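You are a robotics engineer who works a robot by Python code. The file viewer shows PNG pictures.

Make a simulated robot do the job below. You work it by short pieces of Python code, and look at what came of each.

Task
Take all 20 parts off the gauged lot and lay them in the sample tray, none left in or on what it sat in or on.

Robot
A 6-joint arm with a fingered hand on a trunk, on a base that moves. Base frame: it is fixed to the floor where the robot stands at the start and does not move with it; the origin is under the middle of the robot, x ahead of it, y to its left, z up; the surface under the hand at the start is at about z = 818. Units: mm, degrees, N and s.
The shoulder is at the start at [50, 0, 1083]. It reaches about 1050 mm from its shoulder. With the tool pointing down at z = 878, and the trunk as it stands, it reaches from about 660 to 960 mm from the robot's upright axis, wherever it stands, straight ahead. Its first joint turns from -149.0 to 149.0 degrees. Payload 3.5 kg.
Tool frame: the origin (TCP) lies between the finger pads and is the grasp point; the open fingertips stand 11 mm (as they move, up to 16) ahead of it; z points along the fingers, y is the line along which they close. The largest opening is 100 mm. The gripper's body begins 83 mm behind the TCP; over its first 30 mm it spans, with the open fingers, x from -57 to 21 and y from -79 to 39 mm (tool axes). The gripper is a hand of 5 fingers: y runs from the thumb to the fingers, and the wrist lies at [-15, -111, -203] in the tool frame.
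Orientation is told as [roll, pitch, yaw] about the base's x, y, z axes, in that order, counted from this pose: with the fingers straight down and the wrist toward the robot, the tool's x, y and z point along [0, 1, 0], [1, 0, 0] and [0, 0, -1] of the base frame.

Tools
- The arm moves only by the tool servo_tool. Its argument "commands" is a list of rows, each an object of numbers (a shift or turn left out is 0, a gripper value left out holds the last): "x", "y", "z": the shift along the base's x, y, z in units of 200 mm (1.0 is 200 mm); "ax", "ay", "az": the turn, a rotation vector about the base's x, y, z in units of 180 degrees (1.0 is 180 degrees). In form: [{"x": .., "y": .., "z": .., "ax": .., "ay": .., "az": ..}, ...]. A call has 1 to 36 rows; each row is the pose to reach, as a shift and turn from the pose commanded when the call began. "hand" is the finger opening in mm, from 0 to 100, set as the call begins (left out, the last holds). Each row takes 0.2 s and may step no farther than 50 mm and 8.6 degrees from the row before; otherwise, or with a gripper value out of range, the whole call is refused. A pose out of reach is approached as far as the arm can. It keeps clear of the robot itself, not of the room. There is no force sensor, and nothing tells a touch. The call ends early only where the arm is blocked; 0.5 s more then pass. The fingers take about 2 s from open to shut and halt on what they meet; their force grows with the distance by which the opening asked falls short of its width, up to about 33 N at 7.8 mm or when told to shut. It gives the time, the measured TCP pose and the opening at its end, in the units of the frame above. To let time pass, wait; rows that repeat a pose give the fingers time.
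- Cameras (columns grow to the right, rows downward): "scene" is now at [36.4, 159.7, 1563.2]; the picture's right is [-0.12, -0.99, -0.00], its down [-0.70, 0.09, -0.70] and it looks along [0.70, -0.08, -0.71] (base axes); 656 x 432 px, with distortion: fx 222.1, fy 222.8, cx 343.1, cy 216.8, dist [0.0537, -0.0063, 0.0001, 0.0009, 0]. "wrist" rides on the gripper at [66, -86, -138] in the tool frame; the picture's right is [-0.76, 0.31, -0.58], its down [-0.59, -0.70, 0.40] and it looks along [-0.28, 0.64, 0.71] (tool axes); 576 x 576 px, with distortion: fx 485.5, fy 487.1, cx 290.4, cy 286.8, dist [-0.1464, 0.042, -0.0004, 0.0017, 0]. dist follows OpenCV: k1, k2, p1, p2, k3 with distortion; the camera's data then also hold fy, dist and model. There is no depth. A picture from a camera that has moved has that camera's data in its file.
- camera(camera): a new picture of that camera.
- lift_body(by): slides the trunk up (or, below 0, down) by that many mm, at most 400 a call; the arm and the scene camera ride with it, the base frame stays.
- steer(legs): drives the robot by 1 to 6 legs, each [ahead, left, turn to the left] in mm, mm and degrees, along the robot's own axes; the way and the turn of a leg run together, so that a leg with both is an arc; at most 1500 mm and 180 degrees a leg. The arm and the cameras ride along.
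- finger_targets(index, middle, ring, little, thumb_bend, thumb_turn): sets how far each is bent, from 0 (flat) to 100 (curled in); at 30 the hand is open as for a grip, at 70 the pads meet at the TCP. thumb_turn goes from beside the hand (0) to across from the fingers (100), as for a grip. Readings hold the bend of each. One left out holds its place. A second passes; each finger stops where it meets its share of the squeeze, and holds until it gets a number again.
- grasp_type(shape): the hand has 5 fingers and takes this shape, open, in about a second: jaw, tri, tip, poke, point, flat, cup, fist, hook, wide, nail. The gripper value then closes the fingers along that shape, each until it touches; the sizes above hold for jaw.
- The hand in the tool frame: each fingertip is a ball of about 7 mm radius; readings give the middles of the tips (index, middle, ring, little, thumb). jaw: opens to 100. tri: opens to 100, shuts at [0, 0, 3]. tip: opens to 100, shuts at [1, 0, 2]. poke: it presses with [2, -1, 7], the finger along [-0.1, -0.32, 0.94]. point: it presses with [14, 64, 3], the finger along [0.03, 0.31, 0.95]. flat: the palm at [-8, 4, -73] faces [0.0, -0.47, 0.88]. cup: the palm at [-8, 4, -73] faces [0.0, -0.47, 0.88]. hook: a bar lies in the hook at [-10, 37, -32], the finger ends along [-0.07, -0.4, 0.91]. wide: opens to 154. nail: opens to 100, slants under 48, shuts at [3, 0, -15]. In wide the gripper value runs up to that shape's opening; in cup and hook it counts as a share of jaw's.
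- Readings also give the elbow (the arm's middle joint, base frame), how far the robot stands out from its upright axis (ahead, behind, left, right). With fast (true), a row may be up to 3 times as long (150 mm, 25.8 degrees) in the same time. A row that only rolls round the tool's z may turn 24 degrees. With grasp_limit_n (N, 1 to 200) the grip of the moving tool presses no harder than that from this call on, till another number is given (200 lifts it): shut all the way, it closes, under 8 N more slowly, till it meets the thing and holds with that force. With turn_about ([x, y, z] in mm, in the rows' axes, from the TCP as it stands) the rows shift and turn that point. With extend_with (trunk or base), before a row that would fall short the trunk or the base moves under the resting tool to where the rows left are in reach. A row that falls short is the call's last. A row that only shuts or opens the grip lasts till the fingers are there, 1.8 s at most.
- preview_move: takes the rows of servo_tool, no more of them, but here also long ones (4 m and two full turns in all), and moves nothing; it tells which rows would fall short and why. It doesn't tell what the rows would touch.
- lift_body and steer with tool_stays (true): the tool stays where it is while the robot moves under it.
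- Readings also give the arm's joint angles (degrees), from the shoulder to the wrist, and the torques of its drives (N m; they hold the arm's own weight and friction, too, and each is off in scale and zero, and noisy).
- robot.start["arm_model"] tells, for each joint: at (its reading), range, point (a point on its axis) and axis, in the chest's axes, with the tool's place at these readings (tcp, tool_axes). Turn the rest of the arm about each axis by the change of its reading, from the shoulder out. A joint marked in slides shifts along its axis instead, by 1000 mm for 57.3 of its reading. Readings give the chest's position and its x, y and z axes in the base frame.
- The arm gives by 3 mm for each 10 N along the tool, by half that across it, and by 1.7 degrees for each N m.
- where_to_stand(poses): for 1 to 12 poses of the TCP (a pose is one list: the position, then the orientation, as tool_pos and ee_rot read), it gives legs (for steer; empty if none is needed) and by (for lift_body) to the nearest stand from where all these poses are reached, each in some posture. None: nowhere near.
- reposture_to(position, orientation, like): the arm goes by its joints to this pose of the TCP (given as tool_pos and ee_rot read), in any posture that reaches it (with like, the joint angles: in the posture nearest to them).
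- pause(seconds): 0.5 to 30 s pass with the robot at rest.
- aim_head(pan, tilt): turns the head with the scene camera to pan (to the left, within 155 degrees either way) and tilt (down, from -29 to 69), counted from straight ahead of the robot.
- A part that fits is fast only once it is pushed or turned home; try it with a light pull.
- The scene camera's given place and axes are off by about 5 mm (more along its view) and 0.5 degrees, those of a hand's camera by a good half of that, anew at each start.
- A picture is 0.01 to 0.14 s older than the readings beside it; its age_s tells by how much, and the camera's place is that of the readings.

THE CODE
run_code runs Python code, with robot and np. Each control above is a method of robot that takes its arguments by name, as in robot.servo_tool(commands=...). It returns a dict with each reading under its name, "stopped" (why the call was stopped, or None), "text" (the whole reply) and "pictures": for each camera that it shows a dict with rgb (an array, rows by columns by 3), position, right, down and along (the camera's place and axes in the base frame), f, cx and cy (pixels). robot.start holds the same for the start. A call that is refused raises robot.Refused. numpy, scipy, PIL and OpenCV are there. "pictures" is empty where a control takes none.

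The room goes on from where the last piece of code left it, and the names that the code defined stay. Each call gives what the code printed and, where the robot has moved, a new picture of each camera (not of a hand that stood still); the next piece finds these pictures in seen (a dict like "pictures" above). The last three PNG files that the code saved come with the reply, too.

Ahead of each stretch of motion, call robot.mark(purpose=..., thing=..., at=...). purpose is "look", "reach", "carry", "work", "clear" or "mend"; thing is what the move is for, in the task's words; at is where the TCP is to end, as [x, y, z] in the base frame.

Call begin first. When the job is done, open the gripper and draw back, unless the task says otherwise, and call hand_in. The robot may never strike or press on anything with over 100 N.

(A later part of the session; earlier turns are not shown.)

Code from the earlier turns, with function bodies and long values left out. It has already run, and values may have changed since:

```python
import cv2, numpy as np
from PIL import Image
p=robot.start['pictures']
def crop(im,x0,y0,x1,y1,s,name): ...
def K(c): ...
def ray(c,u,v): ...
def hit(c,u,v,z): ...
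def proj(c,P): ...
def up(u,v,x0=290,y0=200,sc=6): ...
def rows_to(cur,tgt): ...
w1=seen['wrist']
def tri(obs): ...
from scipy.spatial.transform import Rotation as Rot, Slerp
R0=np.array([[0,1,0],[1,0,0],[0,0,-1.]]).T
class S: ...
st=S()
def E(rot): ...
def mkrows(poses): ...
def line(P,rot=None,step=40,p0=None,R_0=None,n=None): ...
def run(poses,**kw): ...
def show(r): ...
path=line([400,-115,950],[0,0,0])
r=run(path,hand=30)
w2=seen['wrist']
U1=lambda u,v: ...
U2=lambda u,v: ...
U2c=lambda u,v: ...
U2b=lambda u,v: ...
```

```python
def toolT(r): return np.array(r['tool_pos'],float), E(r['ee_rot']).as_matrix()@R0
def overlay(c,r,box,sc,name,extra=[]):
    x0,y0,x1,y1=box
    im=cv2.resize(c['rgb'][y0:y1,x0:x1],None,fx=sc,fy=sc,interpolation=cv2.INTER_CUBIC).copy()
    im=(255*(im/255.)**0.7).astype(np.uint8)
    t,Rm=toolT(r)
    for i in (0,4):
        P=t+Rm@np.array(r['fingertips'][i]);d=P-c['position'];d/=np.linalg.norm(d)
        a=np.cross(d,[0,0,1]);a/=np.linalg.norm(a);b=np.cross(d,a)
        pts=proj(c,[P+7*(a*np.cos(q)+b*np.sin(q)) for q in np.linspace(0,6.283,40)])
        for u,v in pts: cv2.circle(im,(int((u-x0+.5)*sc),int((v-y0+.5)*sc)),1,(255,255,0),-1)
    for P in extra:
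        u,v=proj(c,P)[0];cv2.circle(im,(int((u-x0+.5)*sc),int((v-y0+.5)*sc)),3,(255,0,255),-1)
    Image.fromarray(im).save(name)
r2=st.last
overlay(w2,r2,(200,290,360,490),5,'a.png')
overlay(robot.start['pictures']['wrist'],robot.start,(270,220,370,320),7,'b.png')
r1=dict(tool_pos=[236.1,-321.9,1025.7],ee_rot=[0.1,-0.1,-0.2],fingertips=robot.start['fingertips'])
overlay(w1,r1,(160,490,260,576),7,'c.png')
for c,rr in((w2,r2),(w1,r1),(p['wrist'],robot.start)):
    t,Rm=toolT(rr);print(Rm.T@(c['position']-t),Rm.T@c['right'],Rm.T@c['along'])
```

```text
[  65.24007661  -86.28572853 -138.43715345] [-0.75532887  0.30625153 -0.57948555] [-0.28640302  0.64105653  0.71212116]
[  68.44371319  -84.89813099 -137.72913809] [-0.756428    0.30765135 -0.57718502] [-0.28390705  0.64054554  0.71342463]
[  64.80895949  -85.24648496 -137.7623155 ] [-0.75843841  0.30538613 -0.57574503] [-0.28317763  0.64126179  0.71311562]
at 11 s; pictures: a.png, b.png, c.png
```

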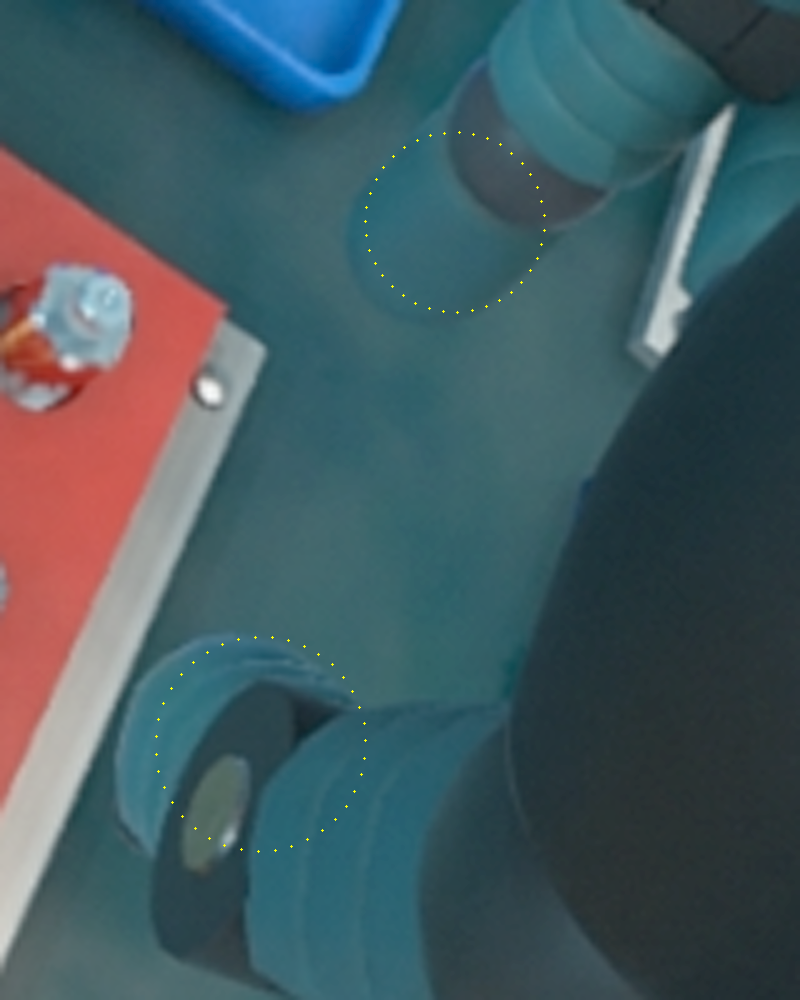

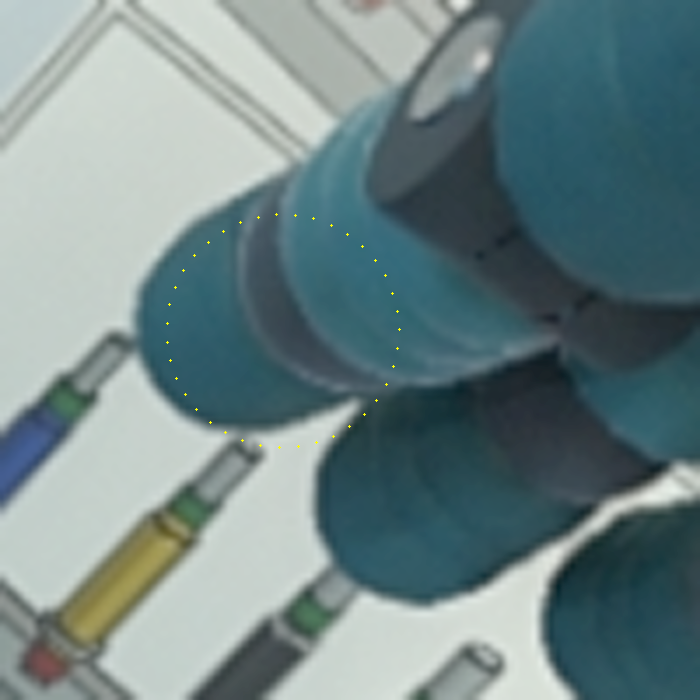

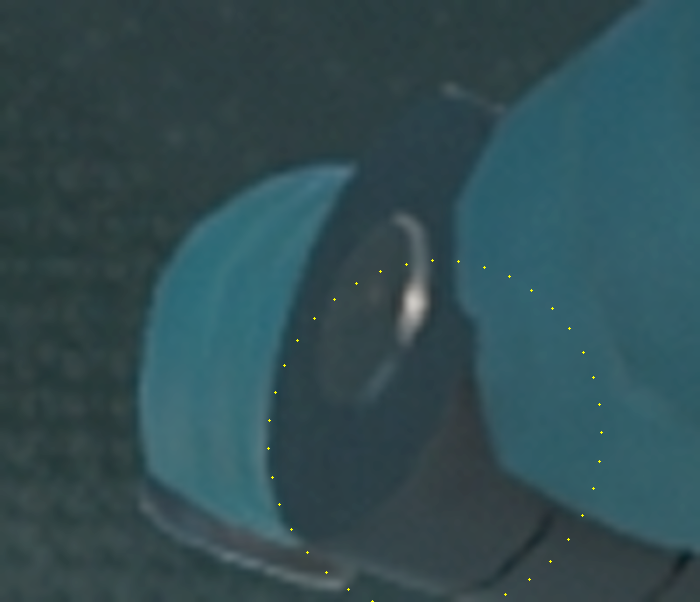

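```python
def rect(c,xr,yr,z,s=8,grid=10,marks=[]):
    xs=np.arange(xr[1],xr[0],-1/s);ys=np.arange(yr[1],yr[0],-1/s)
    X,Y=np.meshgrid(xs,ys,indexing='ij')
    uv=proj(c,np.stack([X.ravel(),Y.ravel(),np.full(X.size,z)],1)).reshape(*X.shape,2).astype(np.float32)
    im=cv2.remap(c['rgb'],uv[...,0],uv[...,1],cv2.INTER_CUBIC)
    if grid:
        for x in np.arange(np.ceil(xr[0]/grid)*grid,xr[1],grid):
            v=int((xr[1]-x)*s);cv2.line(im,(0,v),(8,v),(255,255,0),1);cv2.putText(im,str(int(x)),(10,v+4),0,.4,(255,255,0),1)
        for y in np.arange(np.ceil(yr[0]/grid)*grid,yr[1],grid):
            u=int((yr[1]-y)*s);cv2.line(im,(u,0),(u,8),(255,255,0),1);cv2.putText(im,str(int(y)),(u-12,20),0,.4,(255,255,0),1)
    for x,y in marks: cv2.drawMarker(im,(int((yr[1]-y)*s),int((xr[1]-x)*s)),(255,0,255),0,10,1)
    return im
Image.fromarray(rect(w2,(400,485),(-140,0),831.5,s=10)).save('a.png')
```

```text
at 11 s; pictures: a.png
```

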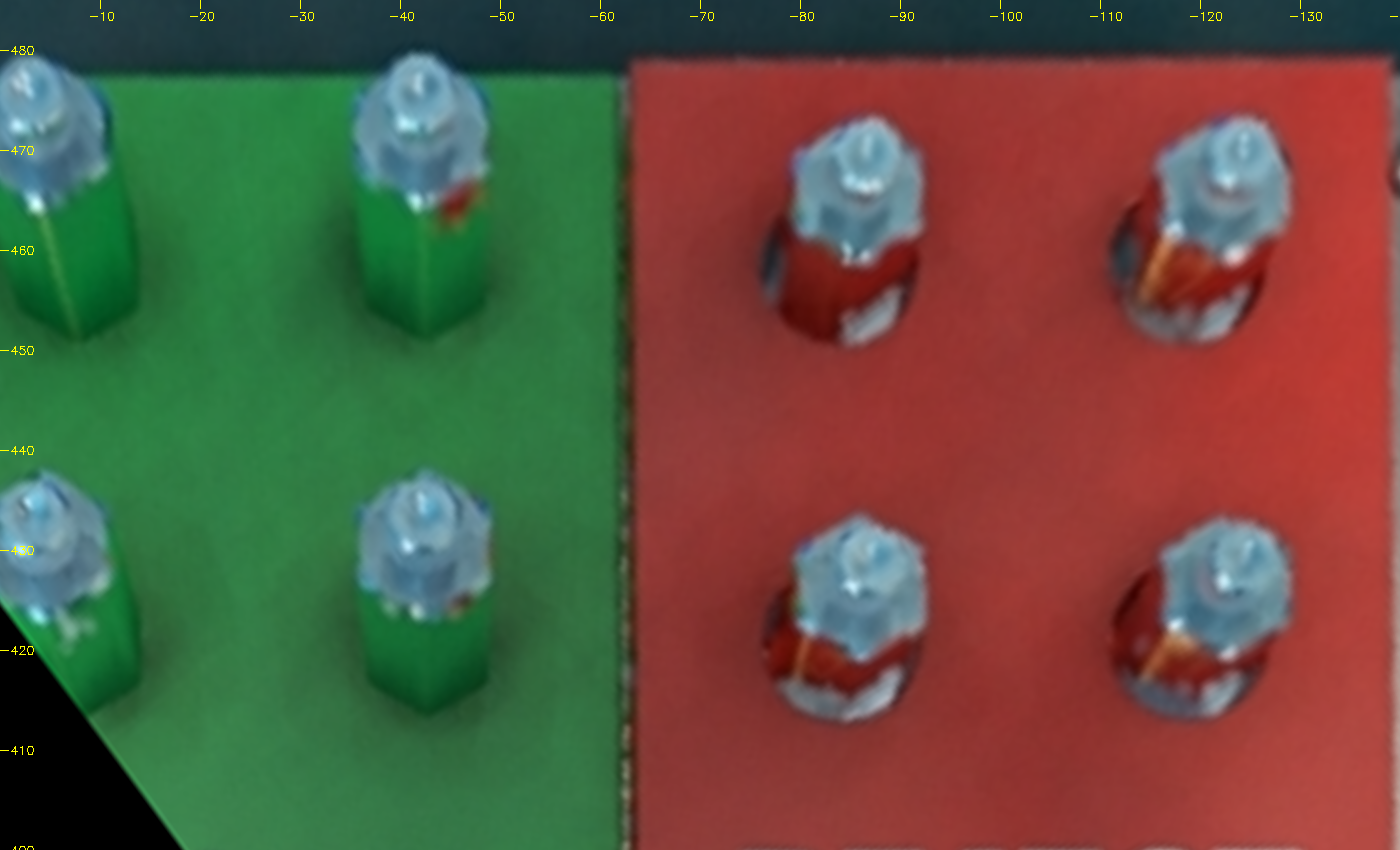

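```python
# re-anchor the tracked command on the mean of the readings
st.p=np.array([401.9,-112.8,950.1]); st.R=E([0.1,-0.1,-0.2])
path=line([464,-123,868],[0,0,30],step=30)
print(robot.preview_move(commands=mkrows(path))['text'])
robot.mark(purpose="reach",thing="far right part on the gauged lot",at=[464,-123,868])
r3=run(path,hand=26);print(r3['text'])
```

```text
every row is in reach
fingertips at the last pose, as now bent (base frame): [[483.0, -112.0, 864.0], [458.0, -137.0, 901.0], [462.0, -152.0, 909.0], [467.0, -160.0, 917.0], [444.0, -135.0, 865.0]]
t: 12.7
tool_pos: [463.1, -124.6, 866.3]
ee_rot: [-0.1, 0.1, 30.2]
finger_gap: 27.9
shape: tip
bend: [59.0, 91.0, 94.0, 96.0, 60.0, 100.0]
fingertips: [[0.4, 20.2, 4.0], [-9.1, -11.1, -32.6], [-23.3, -16.7, -41.6], [-32.9, -16.0, -48.7], [0.0, -21.1, 2.7]]
joint angles: [20.6, 88.8, 0.0, 10.2, 30.6, -66.7, -57.8]
joint torques: [-1.49, 13.77, 0.12, 0.75, 0.79, 0.48, 0.19]
elbow: [281.6, -160.1, 1072.5]
joints allow a turn about the tool's z of: [170.0, -90.0]
trunk travel left (down, up): [-578.0, 132.0]
robot x, y, heading: [-290.4, 40.6, -0.4]
stands out: [805.0, 321.0, 310.0, 310.0]
chest position: [-290.5, 42.0, 1081.9]
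chest axes: [[1.0, -0.0032, 0.0005], [0.0032, 1.0, -0.0002], [-0.0005, 0.0002, 1.0]]
head pan, tilt: [-9.9, 45.1]
at 13 s; pictures: scene, wrist
```

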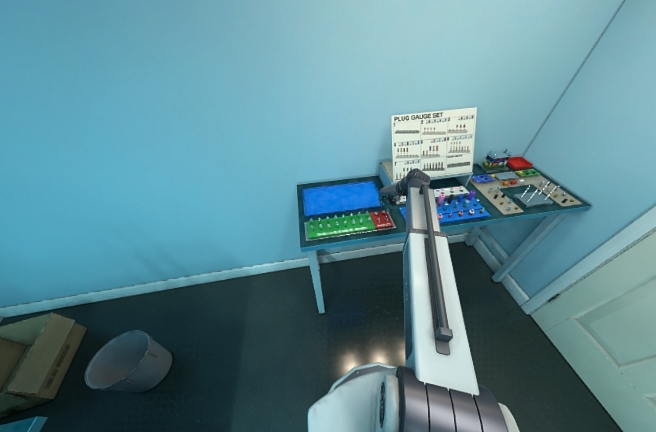

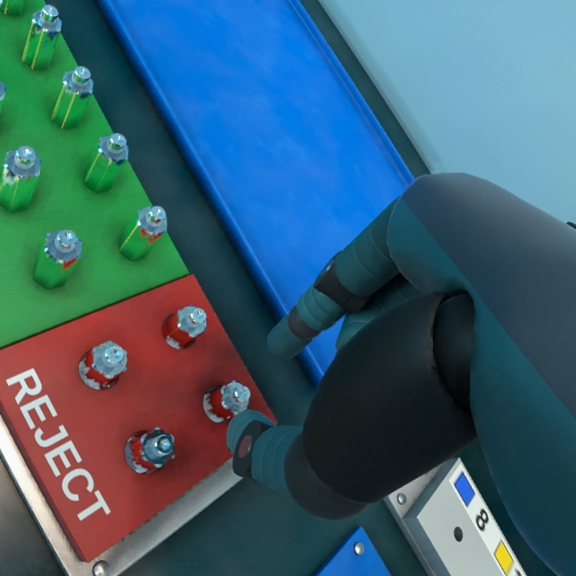

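```python
w3=seen['wrist']
t,Rm=toolT(r3);print(w3['position'],Rm.T@(w3['position']-t),Rm.T@w3['right'],Rm.T@w3['along'])
crop(w3['rgb'],60,260,300,490,5,'a.png')
crop(w3['rgb'],0,0,190,300,4,'b.png')
crop(w3['rgb'],40,500,140,576,8,'c.png')
```

```text
[ 353.9 -110.7 1004.1] [  66.70285627  -87.62720427 -137.76389962] [-0.75757967  0.30471485 -0.57721136] [-0.28293613  0.64357563  0.71117273]
at 13 s; pictures: a.png, b.png, c.png
```

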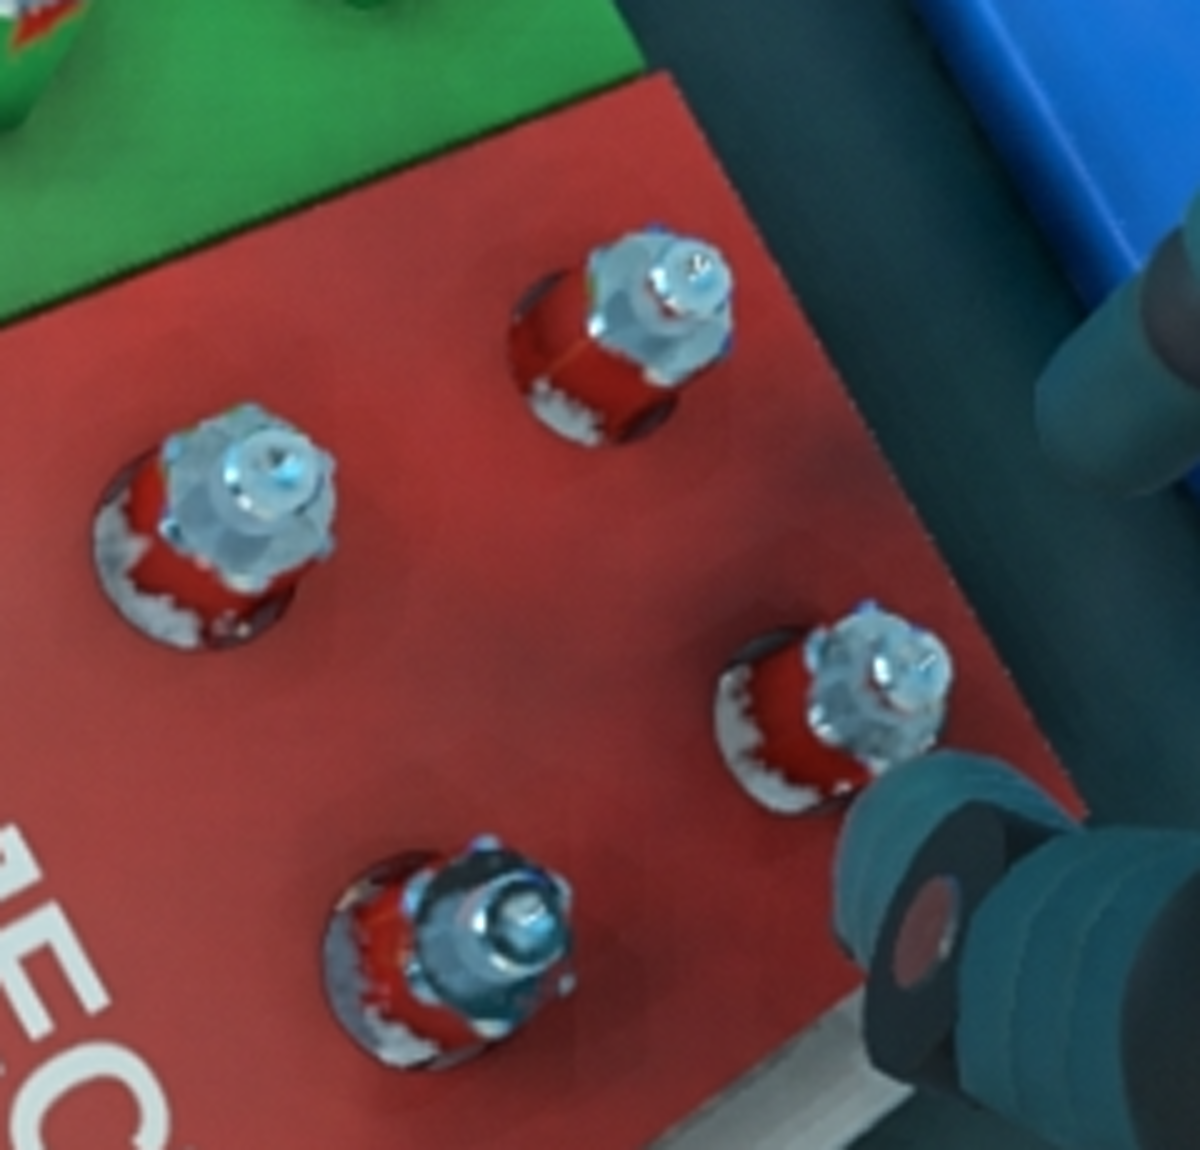

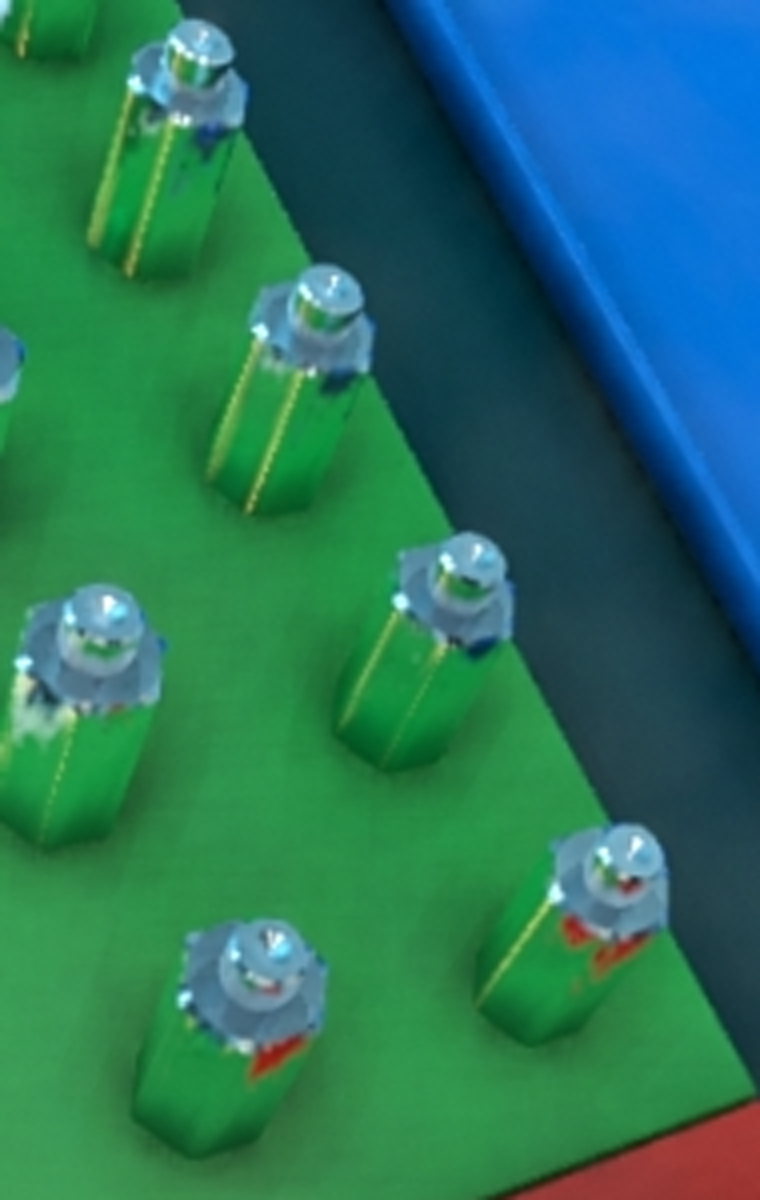

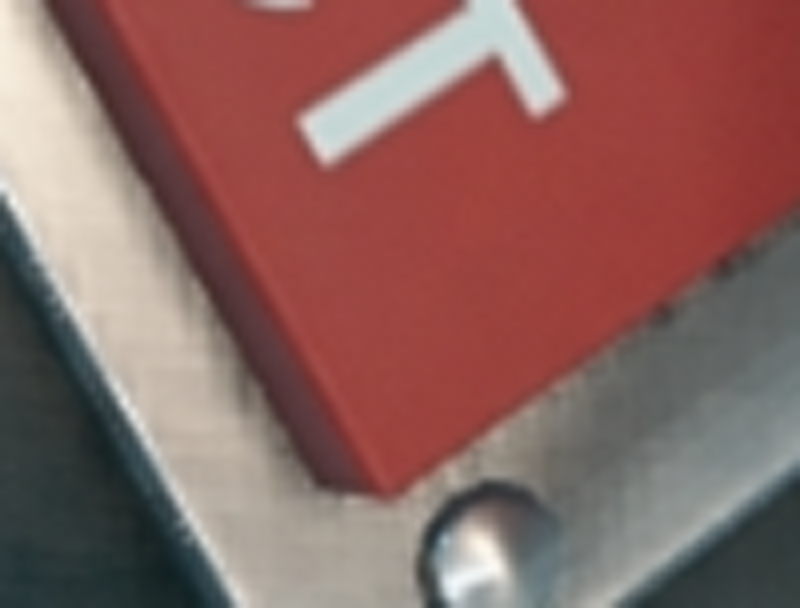

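```python
from scipy.optimize import least_squares
U3=lambda u,v:(w3,*up(u,v,60,260,5))
U3b=lambda u,v:(w3,*up(u,v,0,0,4))
U3c=lambda u,v:(w3,*up(u,v,40,500,8))
OBS={'blk FR':[U1(570,485),U2(1017,500),U3(1088,815)],'blk FL':[U1(140,148),U2(335,18),U3(667,70)],'blk NR':[U1(157,843),U2c(168,605),U3c(390,497)],
 'base FR':[U1(631,570),U2(1072,560)],'base NR':[U1(195,972),U2c(208,752)],'blk NRb':[U1(143,888),U2c(118,620),U3c(320,487)],
 'T':[U2c(62,484),U3c(325,167)],'T2':[U1(168,735),U2c(150,388),U3c(568,97)],
 'stud FR':[U1(403,368),U2(845,487),U3(915,668)],'stud NR':[U1(228,500),U2(662,868),U3(523,918)],'stud FL':[U1(195,205),U2(510,252),U3(695,272)],'stud NL':[U2(282,625),U3(280,468)],
 'hex FR':[U1(391,405),U2(817,513),U3(877,690)],'hex NR':[U1(218,535),U2(632,893),U3(490,937)],'hex FL':[U1(183,240),U2(477,280),U3(660,305)],'hex NL':[U2(256,653),U3(248,497)],
 'ghex F2':[U2b(676,630),U3b(610,882)],'ghex N2':[U2b(442,945),U3b(253,985)],'ghex F3':[U2b(352,395),U3b(455,592)],'ghex N3':[U2b(82,695),U3b(90,652)],
 'gstud F2':[U2b(697,597),U3b(632,850)],'gstud F3':[U2b(368,358),U3b(472,560)],
 'tray NR':[(w1,123,97),(w2,266,308)],'tray FR':[(w1,207,27),(w2,332,163)]}
Rc0=np.array([[-0.7573,0.3058,-0.5772],[-0.5885,-0.7025,0.3998],[-0.2838,0.6417,0.7122]]) # rows right,down,along in tool axes
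U_,_,V_=np.linalg.svd(Rc0);Rc0=U_@V_; pc0=np.array([66,-86,-138.])
def camfix(c,m,e=np.zeros(6)):
    M=np.array([c['right'],c['down'],c['along']]);U_,_,V_=np.linalg.svd(M);M=U_@V_
    pos=np.array(c['position'])+M.T@m[:3]+e[:3]
    M2=Rot.from_rotvec(m[3:6],degrees=True).as_matrix()@M@Rot.from_rotvec(e[3:],degrees=True).as_matrix()
    d=dict(c);d.update(position=pos,right=M2[0],down=M2[1],along=M2[2]);return d
ctool=dict(w2);ctool.update(position=pc0,right=Rc0[0],down=Rc0[1],along=Rc0[2])
FT=[(r2['fingertips'][0],(287,336)),(r3['fingertips'][0],(284,341.6)),(robot.start['fingertips'][0],(305.7,264.6)),(r2['fingertips'][4],(243.6,437.2)),(r3['fingertips'][4],(247.6,431))]
def BA(OBS,views,ftw=1/3.):
    names=list(OBS);P0=np.array([tri(OBS[n])[0] for n in names]);nv=len(views)
    def f(x):
        m=x[:6];e=x[6:6+6*nv].reshape(nv,6);P=x[6+6*nv:].reshape(-1,3)
        cs={id(c):camfix(c,m,e[i]) for i,c in enumerate(views)}
        res=[m/np.array([2,2,3,.3,.3,.3]),(e/np.array([.7,.7,.5,.1,.1,.1])).ravel()]
        for n,Q in zip(names,P):
            for c,u,v in OBS[n]: res.append((proj(cs[id(c)],Q)[0]-[u,v])/.5)
        ct=camfix(ctool,m)
        for Q,uv in FT: res.append((proj(ct,Q)[0]-uv)*ftw)
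        return np.concatenate(res)
    o=least_squares(f,np.r_[np.zeros(6+6*nv),P0.ravel()],loss='soft_l1')
    x=o.x;C=np.linalg.inv(o.jac.T@o.jac);sd=np.sqrt(np.diag(C))
    print('mount',x[:6].round(2),sd[:6].round(2),'cost',o.cost);print(x[6:6+6*nv].reshape(nv,6).round(2))
    for n,Q,s_ in zip(names,x[6+6*nv:].reshape(-1,3),sd[6+6*nv:].reshape(-1,3)): print(n,Q.round(1),s_.round(1))
    print([ (proj(camfix(ctool,x[:6]),Q)[0]-uv).round(1) for Q,uv in FT])
    return x[:6],x[6:6+6*nv].reshape(nv,6),dict(zip(names,x[6+6*nv:].reshape(-1,3)))
mnt,ev,PT=BA(OBS,[w1,w2,w3])
```

```text
mount [ 2.51  0.36 -0.08  0.15 -0.12 -0.08] [0.92 0.99 2.01 0.22 0.22 0.22] cost 9.83085792556513
[[ 0.13 -0.24  0.02  0.02  0.04  0.08]
 [-0.24  0.22 -0.26 -0.02 -0.06 -0.02]
 [ 0.11  0.02  0.22 -0.    0.01 -0.01]]
blk FR [ 488.  -146.9  817.9] [1.8 1.  2.4]
blk FL [487.1 -66.7 819.2] [1.8 1.  2.5]
blk NR [ 389.4 -147.   817.5] [1.5 1.  2.2]
base FR [ 493.6 -159.6  805.6] [1.9 1.1 2.5]
base NR [ 383.4 -159.6  806.4] [1.5 1.1 2.3]
blk NRb [ 388.9 -146.8  807.3] [1.5 1.  2.3]
T [ 393.3 -133.4  819.8] [1.5 1.  2.8]
T2 [ 404.1 -137.1  818.2] [1.5 1.  2.3]
stud FR [ 466.5 -125.   837.5] [1.7 1.  2.4]
stud NR [ 426.7 -125.   838.1] [1.5 0.9 2.2]
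stud FL [465.9 -88.4 838.8] [1.7 0.9 2.3]
stud NL [427.3 -88.3 837. ] [1.5 0.9 2.4]
hex FR [ 466.6 -125.5  830.7] [1.7 1.  2.3]
hex NR [ 426.4 -125.4  831.7] [1.5 0.9 2.2]
hex FL [465.9 -88.5 831.6] [1.7 0.9 2.3]
hex NL [426.3 -88.5 831.6] [1.5 0.9 2.4]
ghex F2 [466.  -44.7 841.8] [1.7 1.  2.3]
ghex N2 [426.4 -44.8 841.2] [1.5 1.  2.3]
ghex F3 [465.7  -8.2 842.5] [1.7 1.1 2.3]
ghex N3 [426.   -8.2 842.3] [1.5 1.  2.3]
gstud F2 [466.3 -44.5 847.9] [1.7 1.  2.3]
gstud F3 [466.3  -7.8 847.5] [1.7 1.1 2.4]
tray NR [ 536.7 -151.8  808.1] [2.1 1.1 2.6]
tray FR [ 739.9 -151.5  809.3] [4.  1.5 3.3]
[array([-1. , -1.8]), array([-0.5, -3.5]), array([-1. ,  1.3]), array([3.2, 1.5]), array([0.7, 1.1])]
at 13 s; pictures: none, as the robot has not moved
```

```python
def camtcp(c):
    M=np.array([c['right'],c['down'],c['along']]);Rm=M.T@Rc0
    return np.array(c['position'])-Rm@pc0, Rot.from_matrix(Rm@R0.T).as_euler('xyz',degrees=True)
for c in (p['wrist'],w1,w2,w3): print(np.round(camtcp(c),2).tolist())
st.p=np.array([462.0,-124.5,866.2])
robot.mark(purpose="reach",thing="far right part on the gauged lot",at=[466.2,-125.4,831])
Rg=st.R
r4=run([([465.8,-125.3,852],Rg),([466.2,-125.4,839],Rg),([466.2,-125.4,831],Rg)]);show(r4)
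w4=robot.camera(camera='wrist')['pictures']['wrist'];print(np.round(camtcp(w4),2).tolist(),r4['joint torques'])
crop(w4['rgb'],190,290,360,480,6,'a.png')
```

```text
[[528.36, -359.28, 1026.7], [-0.01, -0.05, 0.03]]
[[236.9, -319.55, 1025.3], [0.04, 0.04, -0.17]]
[[401.99, -113.59, 950.54], [-0.1, -0.02, -0.23]]
[[461.52, -124.57, 866.18], [-0.06, -0.01, 30.21]]
t 13.7 pos [468.4, -124.5, 833.9] rot [0.0, -0.1, 30.1] gap 28.0 err [2.2 0.9 2.9]
[[465.86, -125.49, 832.22], [-0.05, -0.05, 30.06]] [-2.15, 13.34, -0.04, -0.58, 0.65, 0.46, 0.18]
at 14 s; pictures: scene, wrist, a.png
```

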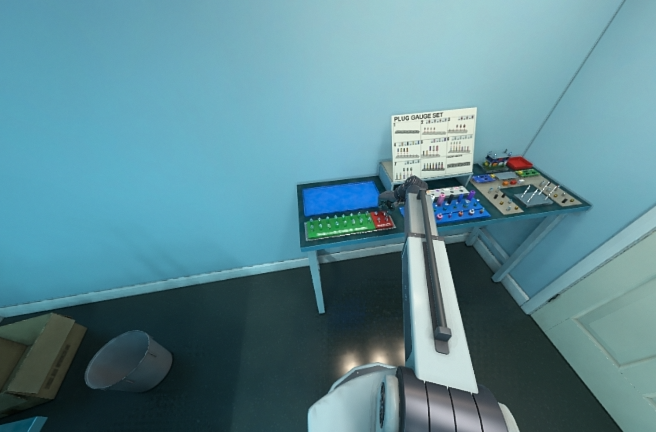

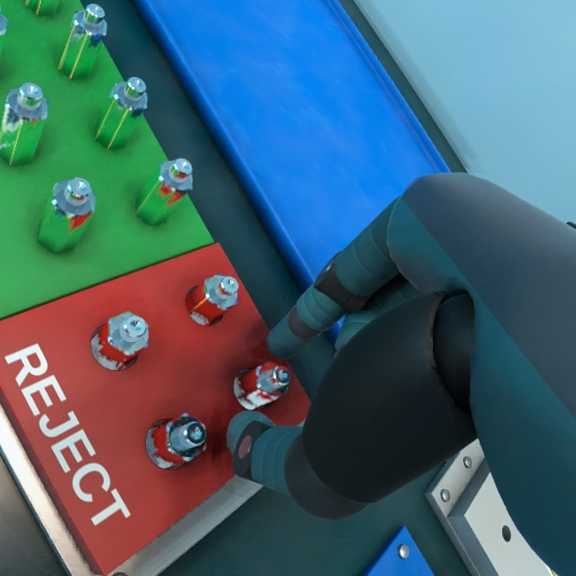

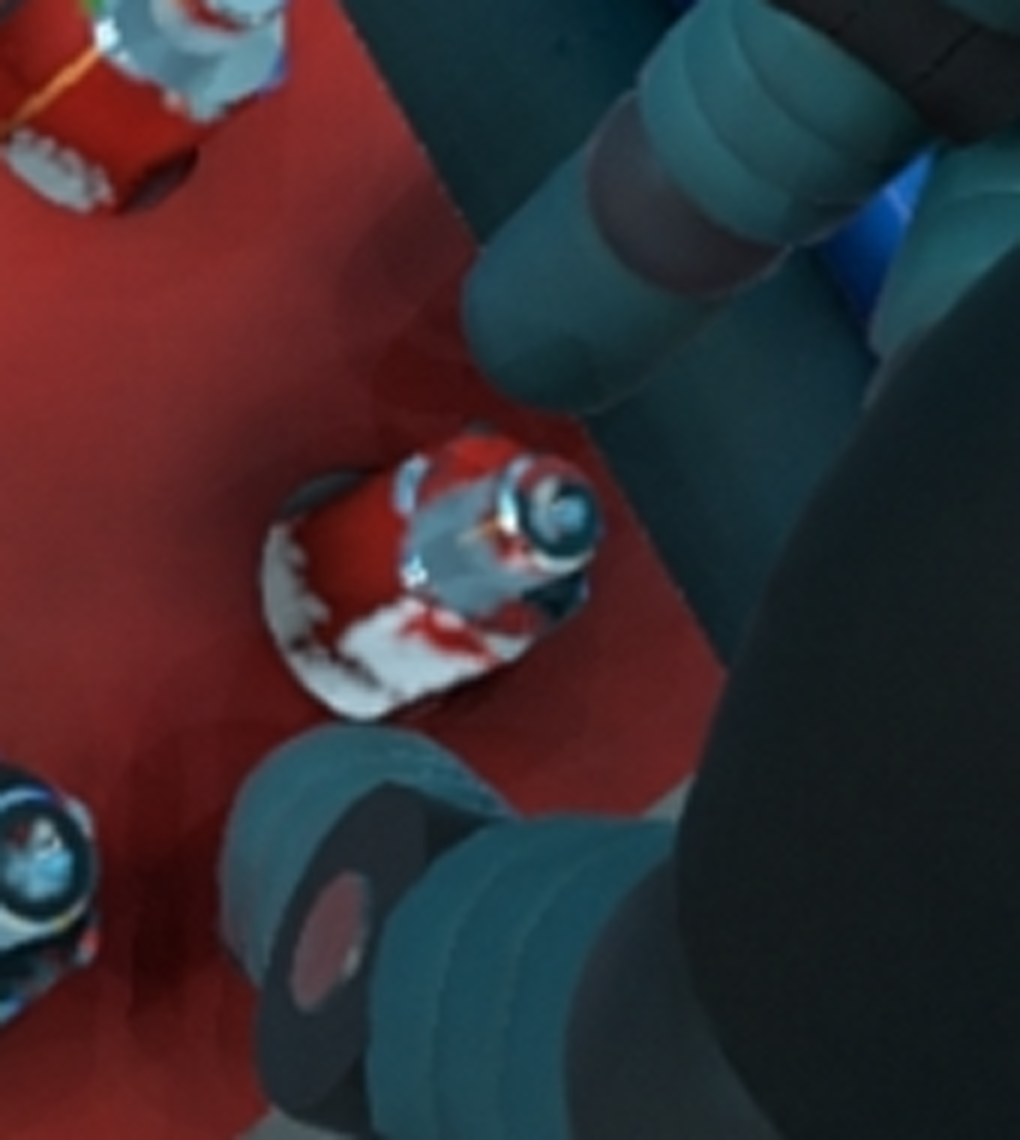

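```python
robot.mark(purpose="reach",thing="far right part on the gauged lot",at=[466.2,-125.4,830.5])
r5=run([([466.3,-125.4,829.5],Rg)]*3,hand=0,grasp_limit_n=12);print(r5['text'])
w5=robot.camera(camera='wrist')['pictures']['wrist'];print(np.round(camtcp(w5),2).tolist())
crop(w5['rgb'],190,290,360,480,6,'a.png')
```

```text
t: 14.8
tool_pos: [467.3, -124.4, 830.2]
ee_rot: [-0.1, -0.1, 30.1]
finger_gap: 13.1
shape: tip
bend: [61.0, 91.0, 94.0, 96.0, 67.0, 100.0]
fingertips: [[1.7, 15.7, 3.5], [-9.1, -11.1, -32.6], [-23.3, -16.7, -41.6], [-32.9, -16.0, -48.7], [-0.3, -12.1, 2.9]]
joint angles: [20.5, 85.7, 0.0, 10.6, 31.3, -63.9, -59.3]
joint torques: [-1.74, 13.84, -0.07, -0.73, 0.88, 0.39, 0.12]
elbow: [286.2, -158.9, 1040.9]
joints allow a turn about the tool's z of: [180.0, -80.0]
trunk travel left (down, up): [-578.0, 132.0]
robot x, y, heading: [-290.4, 40.6, -0.4]
stands out: [810.0, 321.0, 310.0, 310.0]
chest position: [-290.6, 42.0, 1081.9]
chest axes: [[1.0, -0.0033, 0.0005], [0.0033, 1.0, -0.0002], [-0.0005, 0.0002, 1.0]]
head pan, tilt: [-9.9, 45.1]
[[466.99, -125.39, 831.11], [-0.13, 0.02, 30.03]]
at 15 s; pictures: scene, wrist, a.png
```

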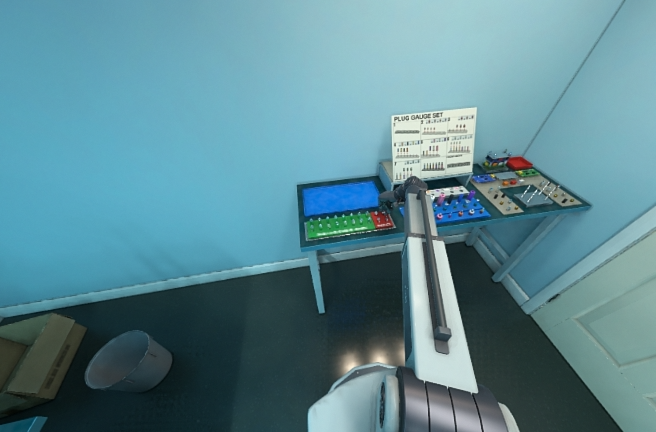

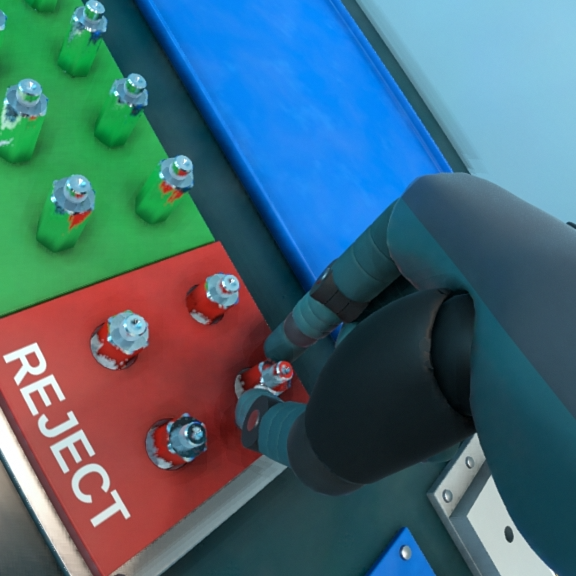

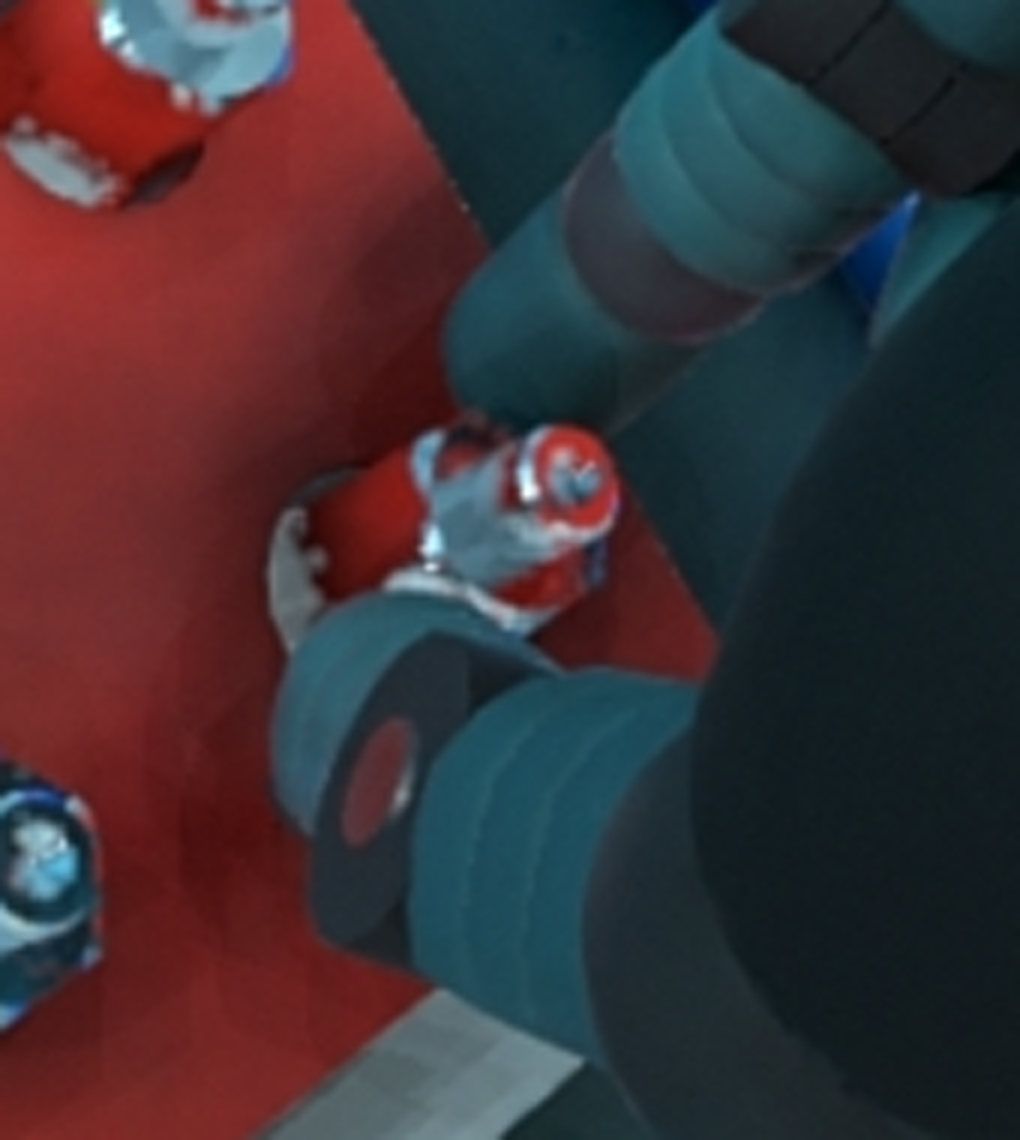

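```python
robot.mark(purpose="carry",thing="part from the gauged lot to the sample tray",at=[466.5,-125.3,862])
r6=run([([466.5,-125.3,z],Rg) for z in (835,843,852,862)]);show(r6);print(r6['fingertips'])
w6=robot.camera(camera='wrist')['pictures']['wrist'];print(np.round(camtcp(w6),2).tolist())
crop(w6['rgb'],190,290,360,480,6,'a.png')
```

```text
t 16.1 pos [469.2, -123.6, 863.1] rot [-0.1, -0.1, 30.1] gap 0.0 err [2.7 1.7 1.1]
[[1.8, 5.7, 1.9], [-9.4, -11.8, -33.6], [-22.7, -16.1, -41.1], [-32.9, -16.0, -48.7], [1.3, -7.0, 3.1]]
[[467.44, -124.02, 863.72], [-0.15, -0.04, 30.05]]
at 16 s; pictures: scene, wrist, a.png
```

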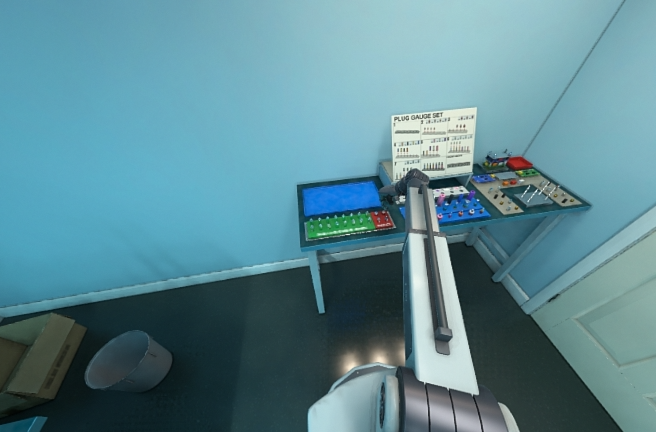

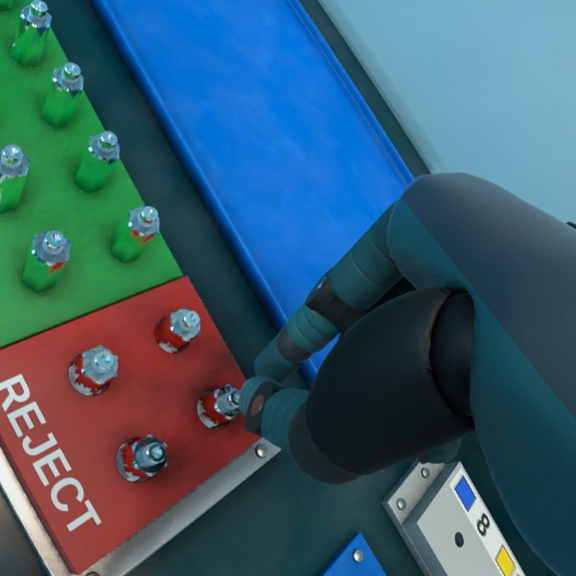

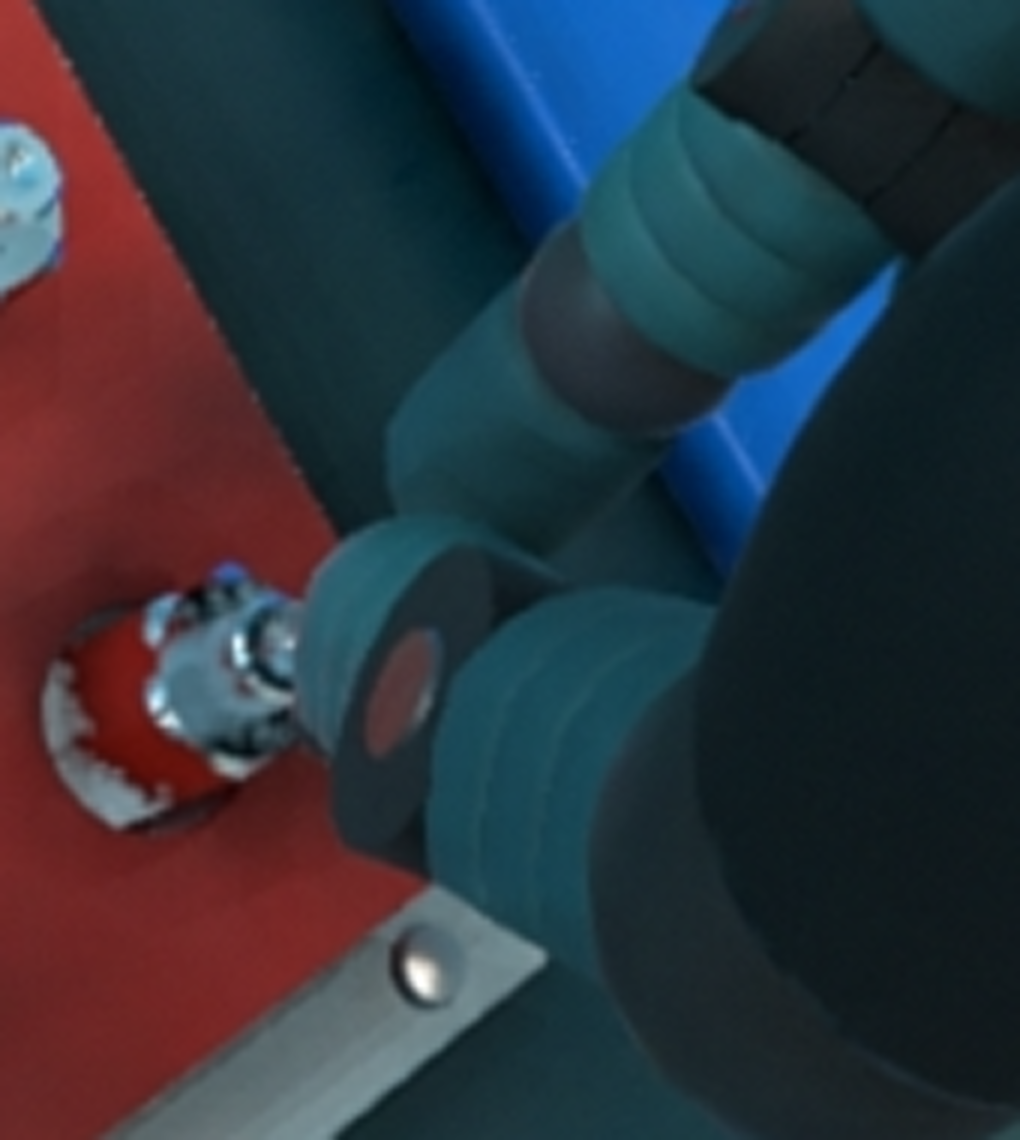

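```python
crop(w4['rgb'],60,220,330,490,4,'a.png')
crop(w6['rgb'],50,260,300,500,5,'b.png')
ct=camfix(ctool,mnt)
for n,(u,v) in [('hex top',(515,520)),('stud',(572,478))]:
    d=ray(ct,*up(u,v,190,290,6));o=ct['position'];print(n,(o+d*(1.8-o[1])/d[1]).round(1))
for c in (w4,w5,w6):
    cc=camfix(c,mnt);print([proj(cc,PT[k])[0].round(1).tolist() for k in('blk FL','blk NR','hex FL','hex NL','hex FR')])
print(r4['joint torques'],r5['joint torques'],r6['joint torques'])
```

```text
hex top [-0.8  1.8  0.6]
stud [ 0.2  1.8 -6.7]
[[218.9, 240.0], [104.3, 574.0], [221.2, 289.7], [127.8, 330.9], [272.0, 378.9]]
[[218.4, 239.4], [102.1, 577.2], [220.5, 289.7], [126.0, 331.4], [271.8, 379.8]]
[[185.7, 275.5], [76.3, 574.4], [183.7, 324.4], [97.9, 364.9], [228.5, 403.7]]
[-2.15, 13.34, -0.04, -0.58, 0.65, 0.46, 0.18] [-1.74, 13.84, -0.07, -0.73, 0.88, 0.39, 0.12] [-1.91, 13.48, -0.05, 0.74, 0.82, 0.29, 0.05]
at 16 s; pictures: a.png, b.png
```

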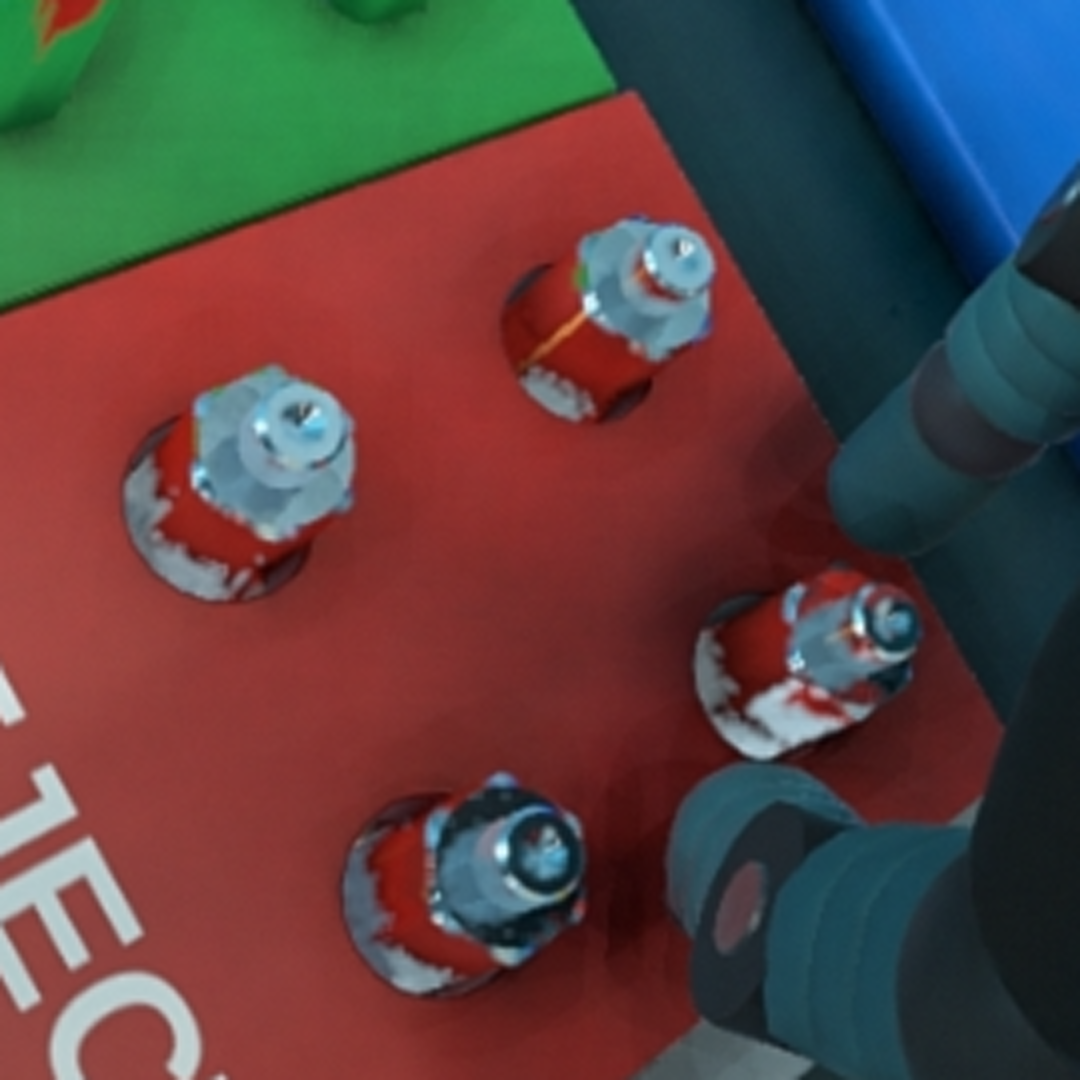

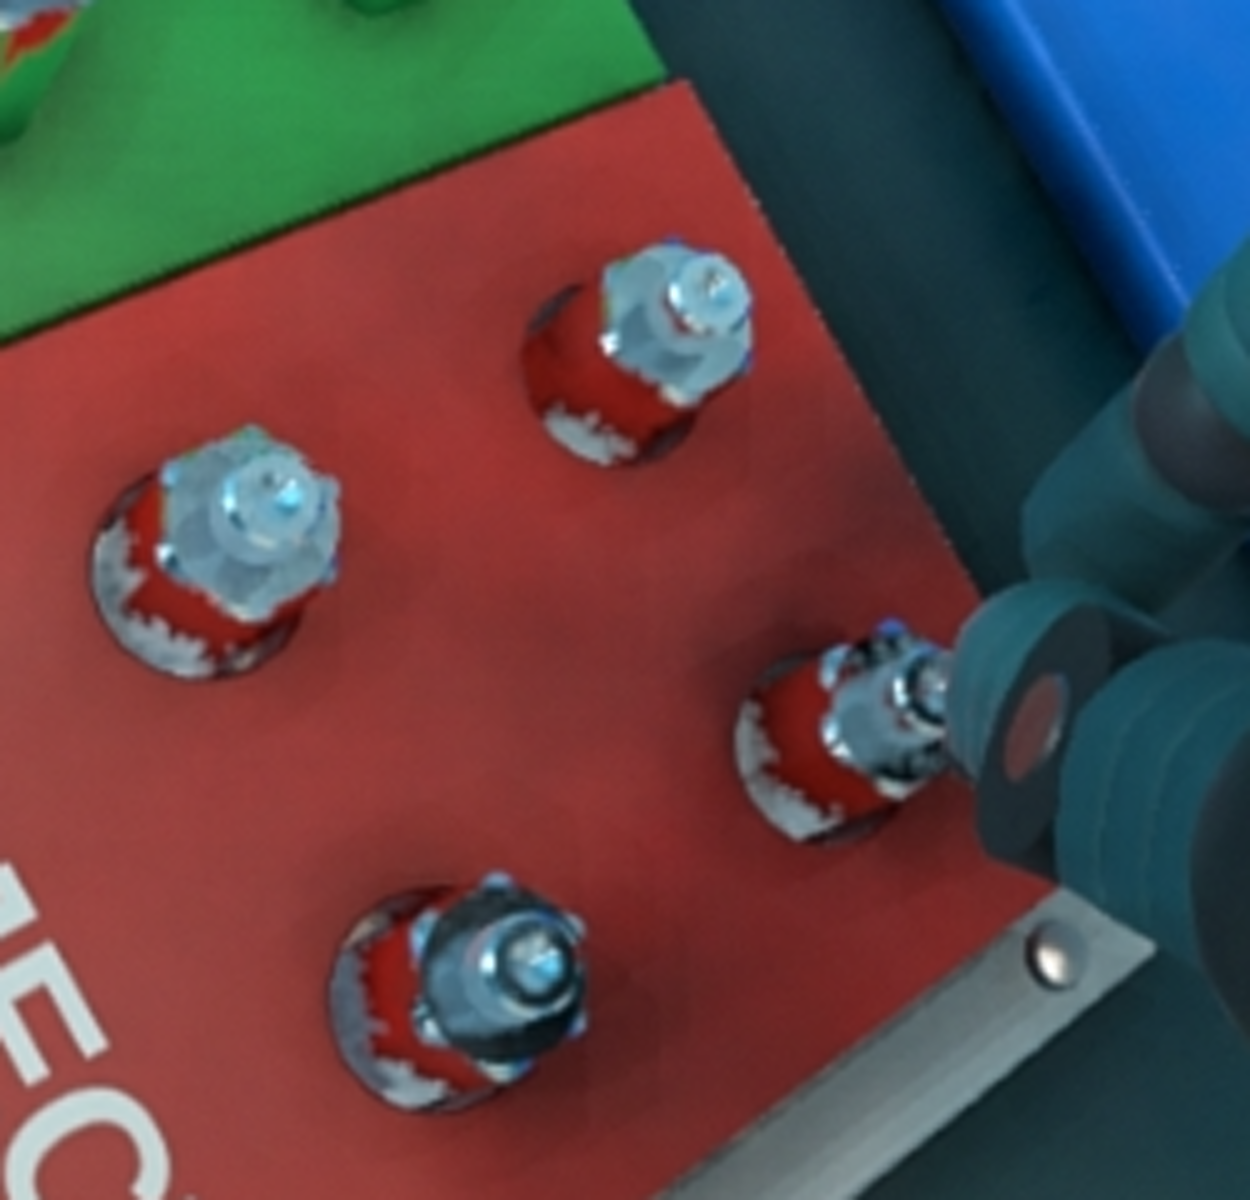

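```python
U4=lambda u,v:(w4,*up(u,v,60,220,4))
U6=lambda u,v:(w6,*up(u,v,50,260,5))
OBS['blk FL']+= [U4(634,90),U6(690,77)]
OBS['hex FL']+= [U4(645,288),U6(678,322)]
OBS['hex NL']+= [U4(274,452),U6(251,523)]
OBS['hex NR']+= [U4(506,868),U6(501,975)]
OBS['stud FL']+=[U4(682,257),U6(712,290)]
OBS['stud NL']+=[U4(303,420),U6(280,492)]
OBS['stud NR']+=[U4(545,852),U6(535,960)]
OBS['base FR']+=[U6(1155,947)]
def refine(c,uv,win=4):
    g=cv2.cvtColor(c['rgb'],cv2.COLOR_RGB2GRAY)
    q=cv2.cornerSubPix(g,np.array([[uv]],np.float32),(win,win),(-1,-1),(3,40,.01));return q[0,0]
crop(w4['rgb'],60,480,160,576,8,'a.png');crop(w6['rgb'],40,480,140,576,8,'b.png');crop(w5['rgb'],60,480,160,576,8,'c.png')
```

```text
at 16 s; pictures: a.png, b.png, c.png
```

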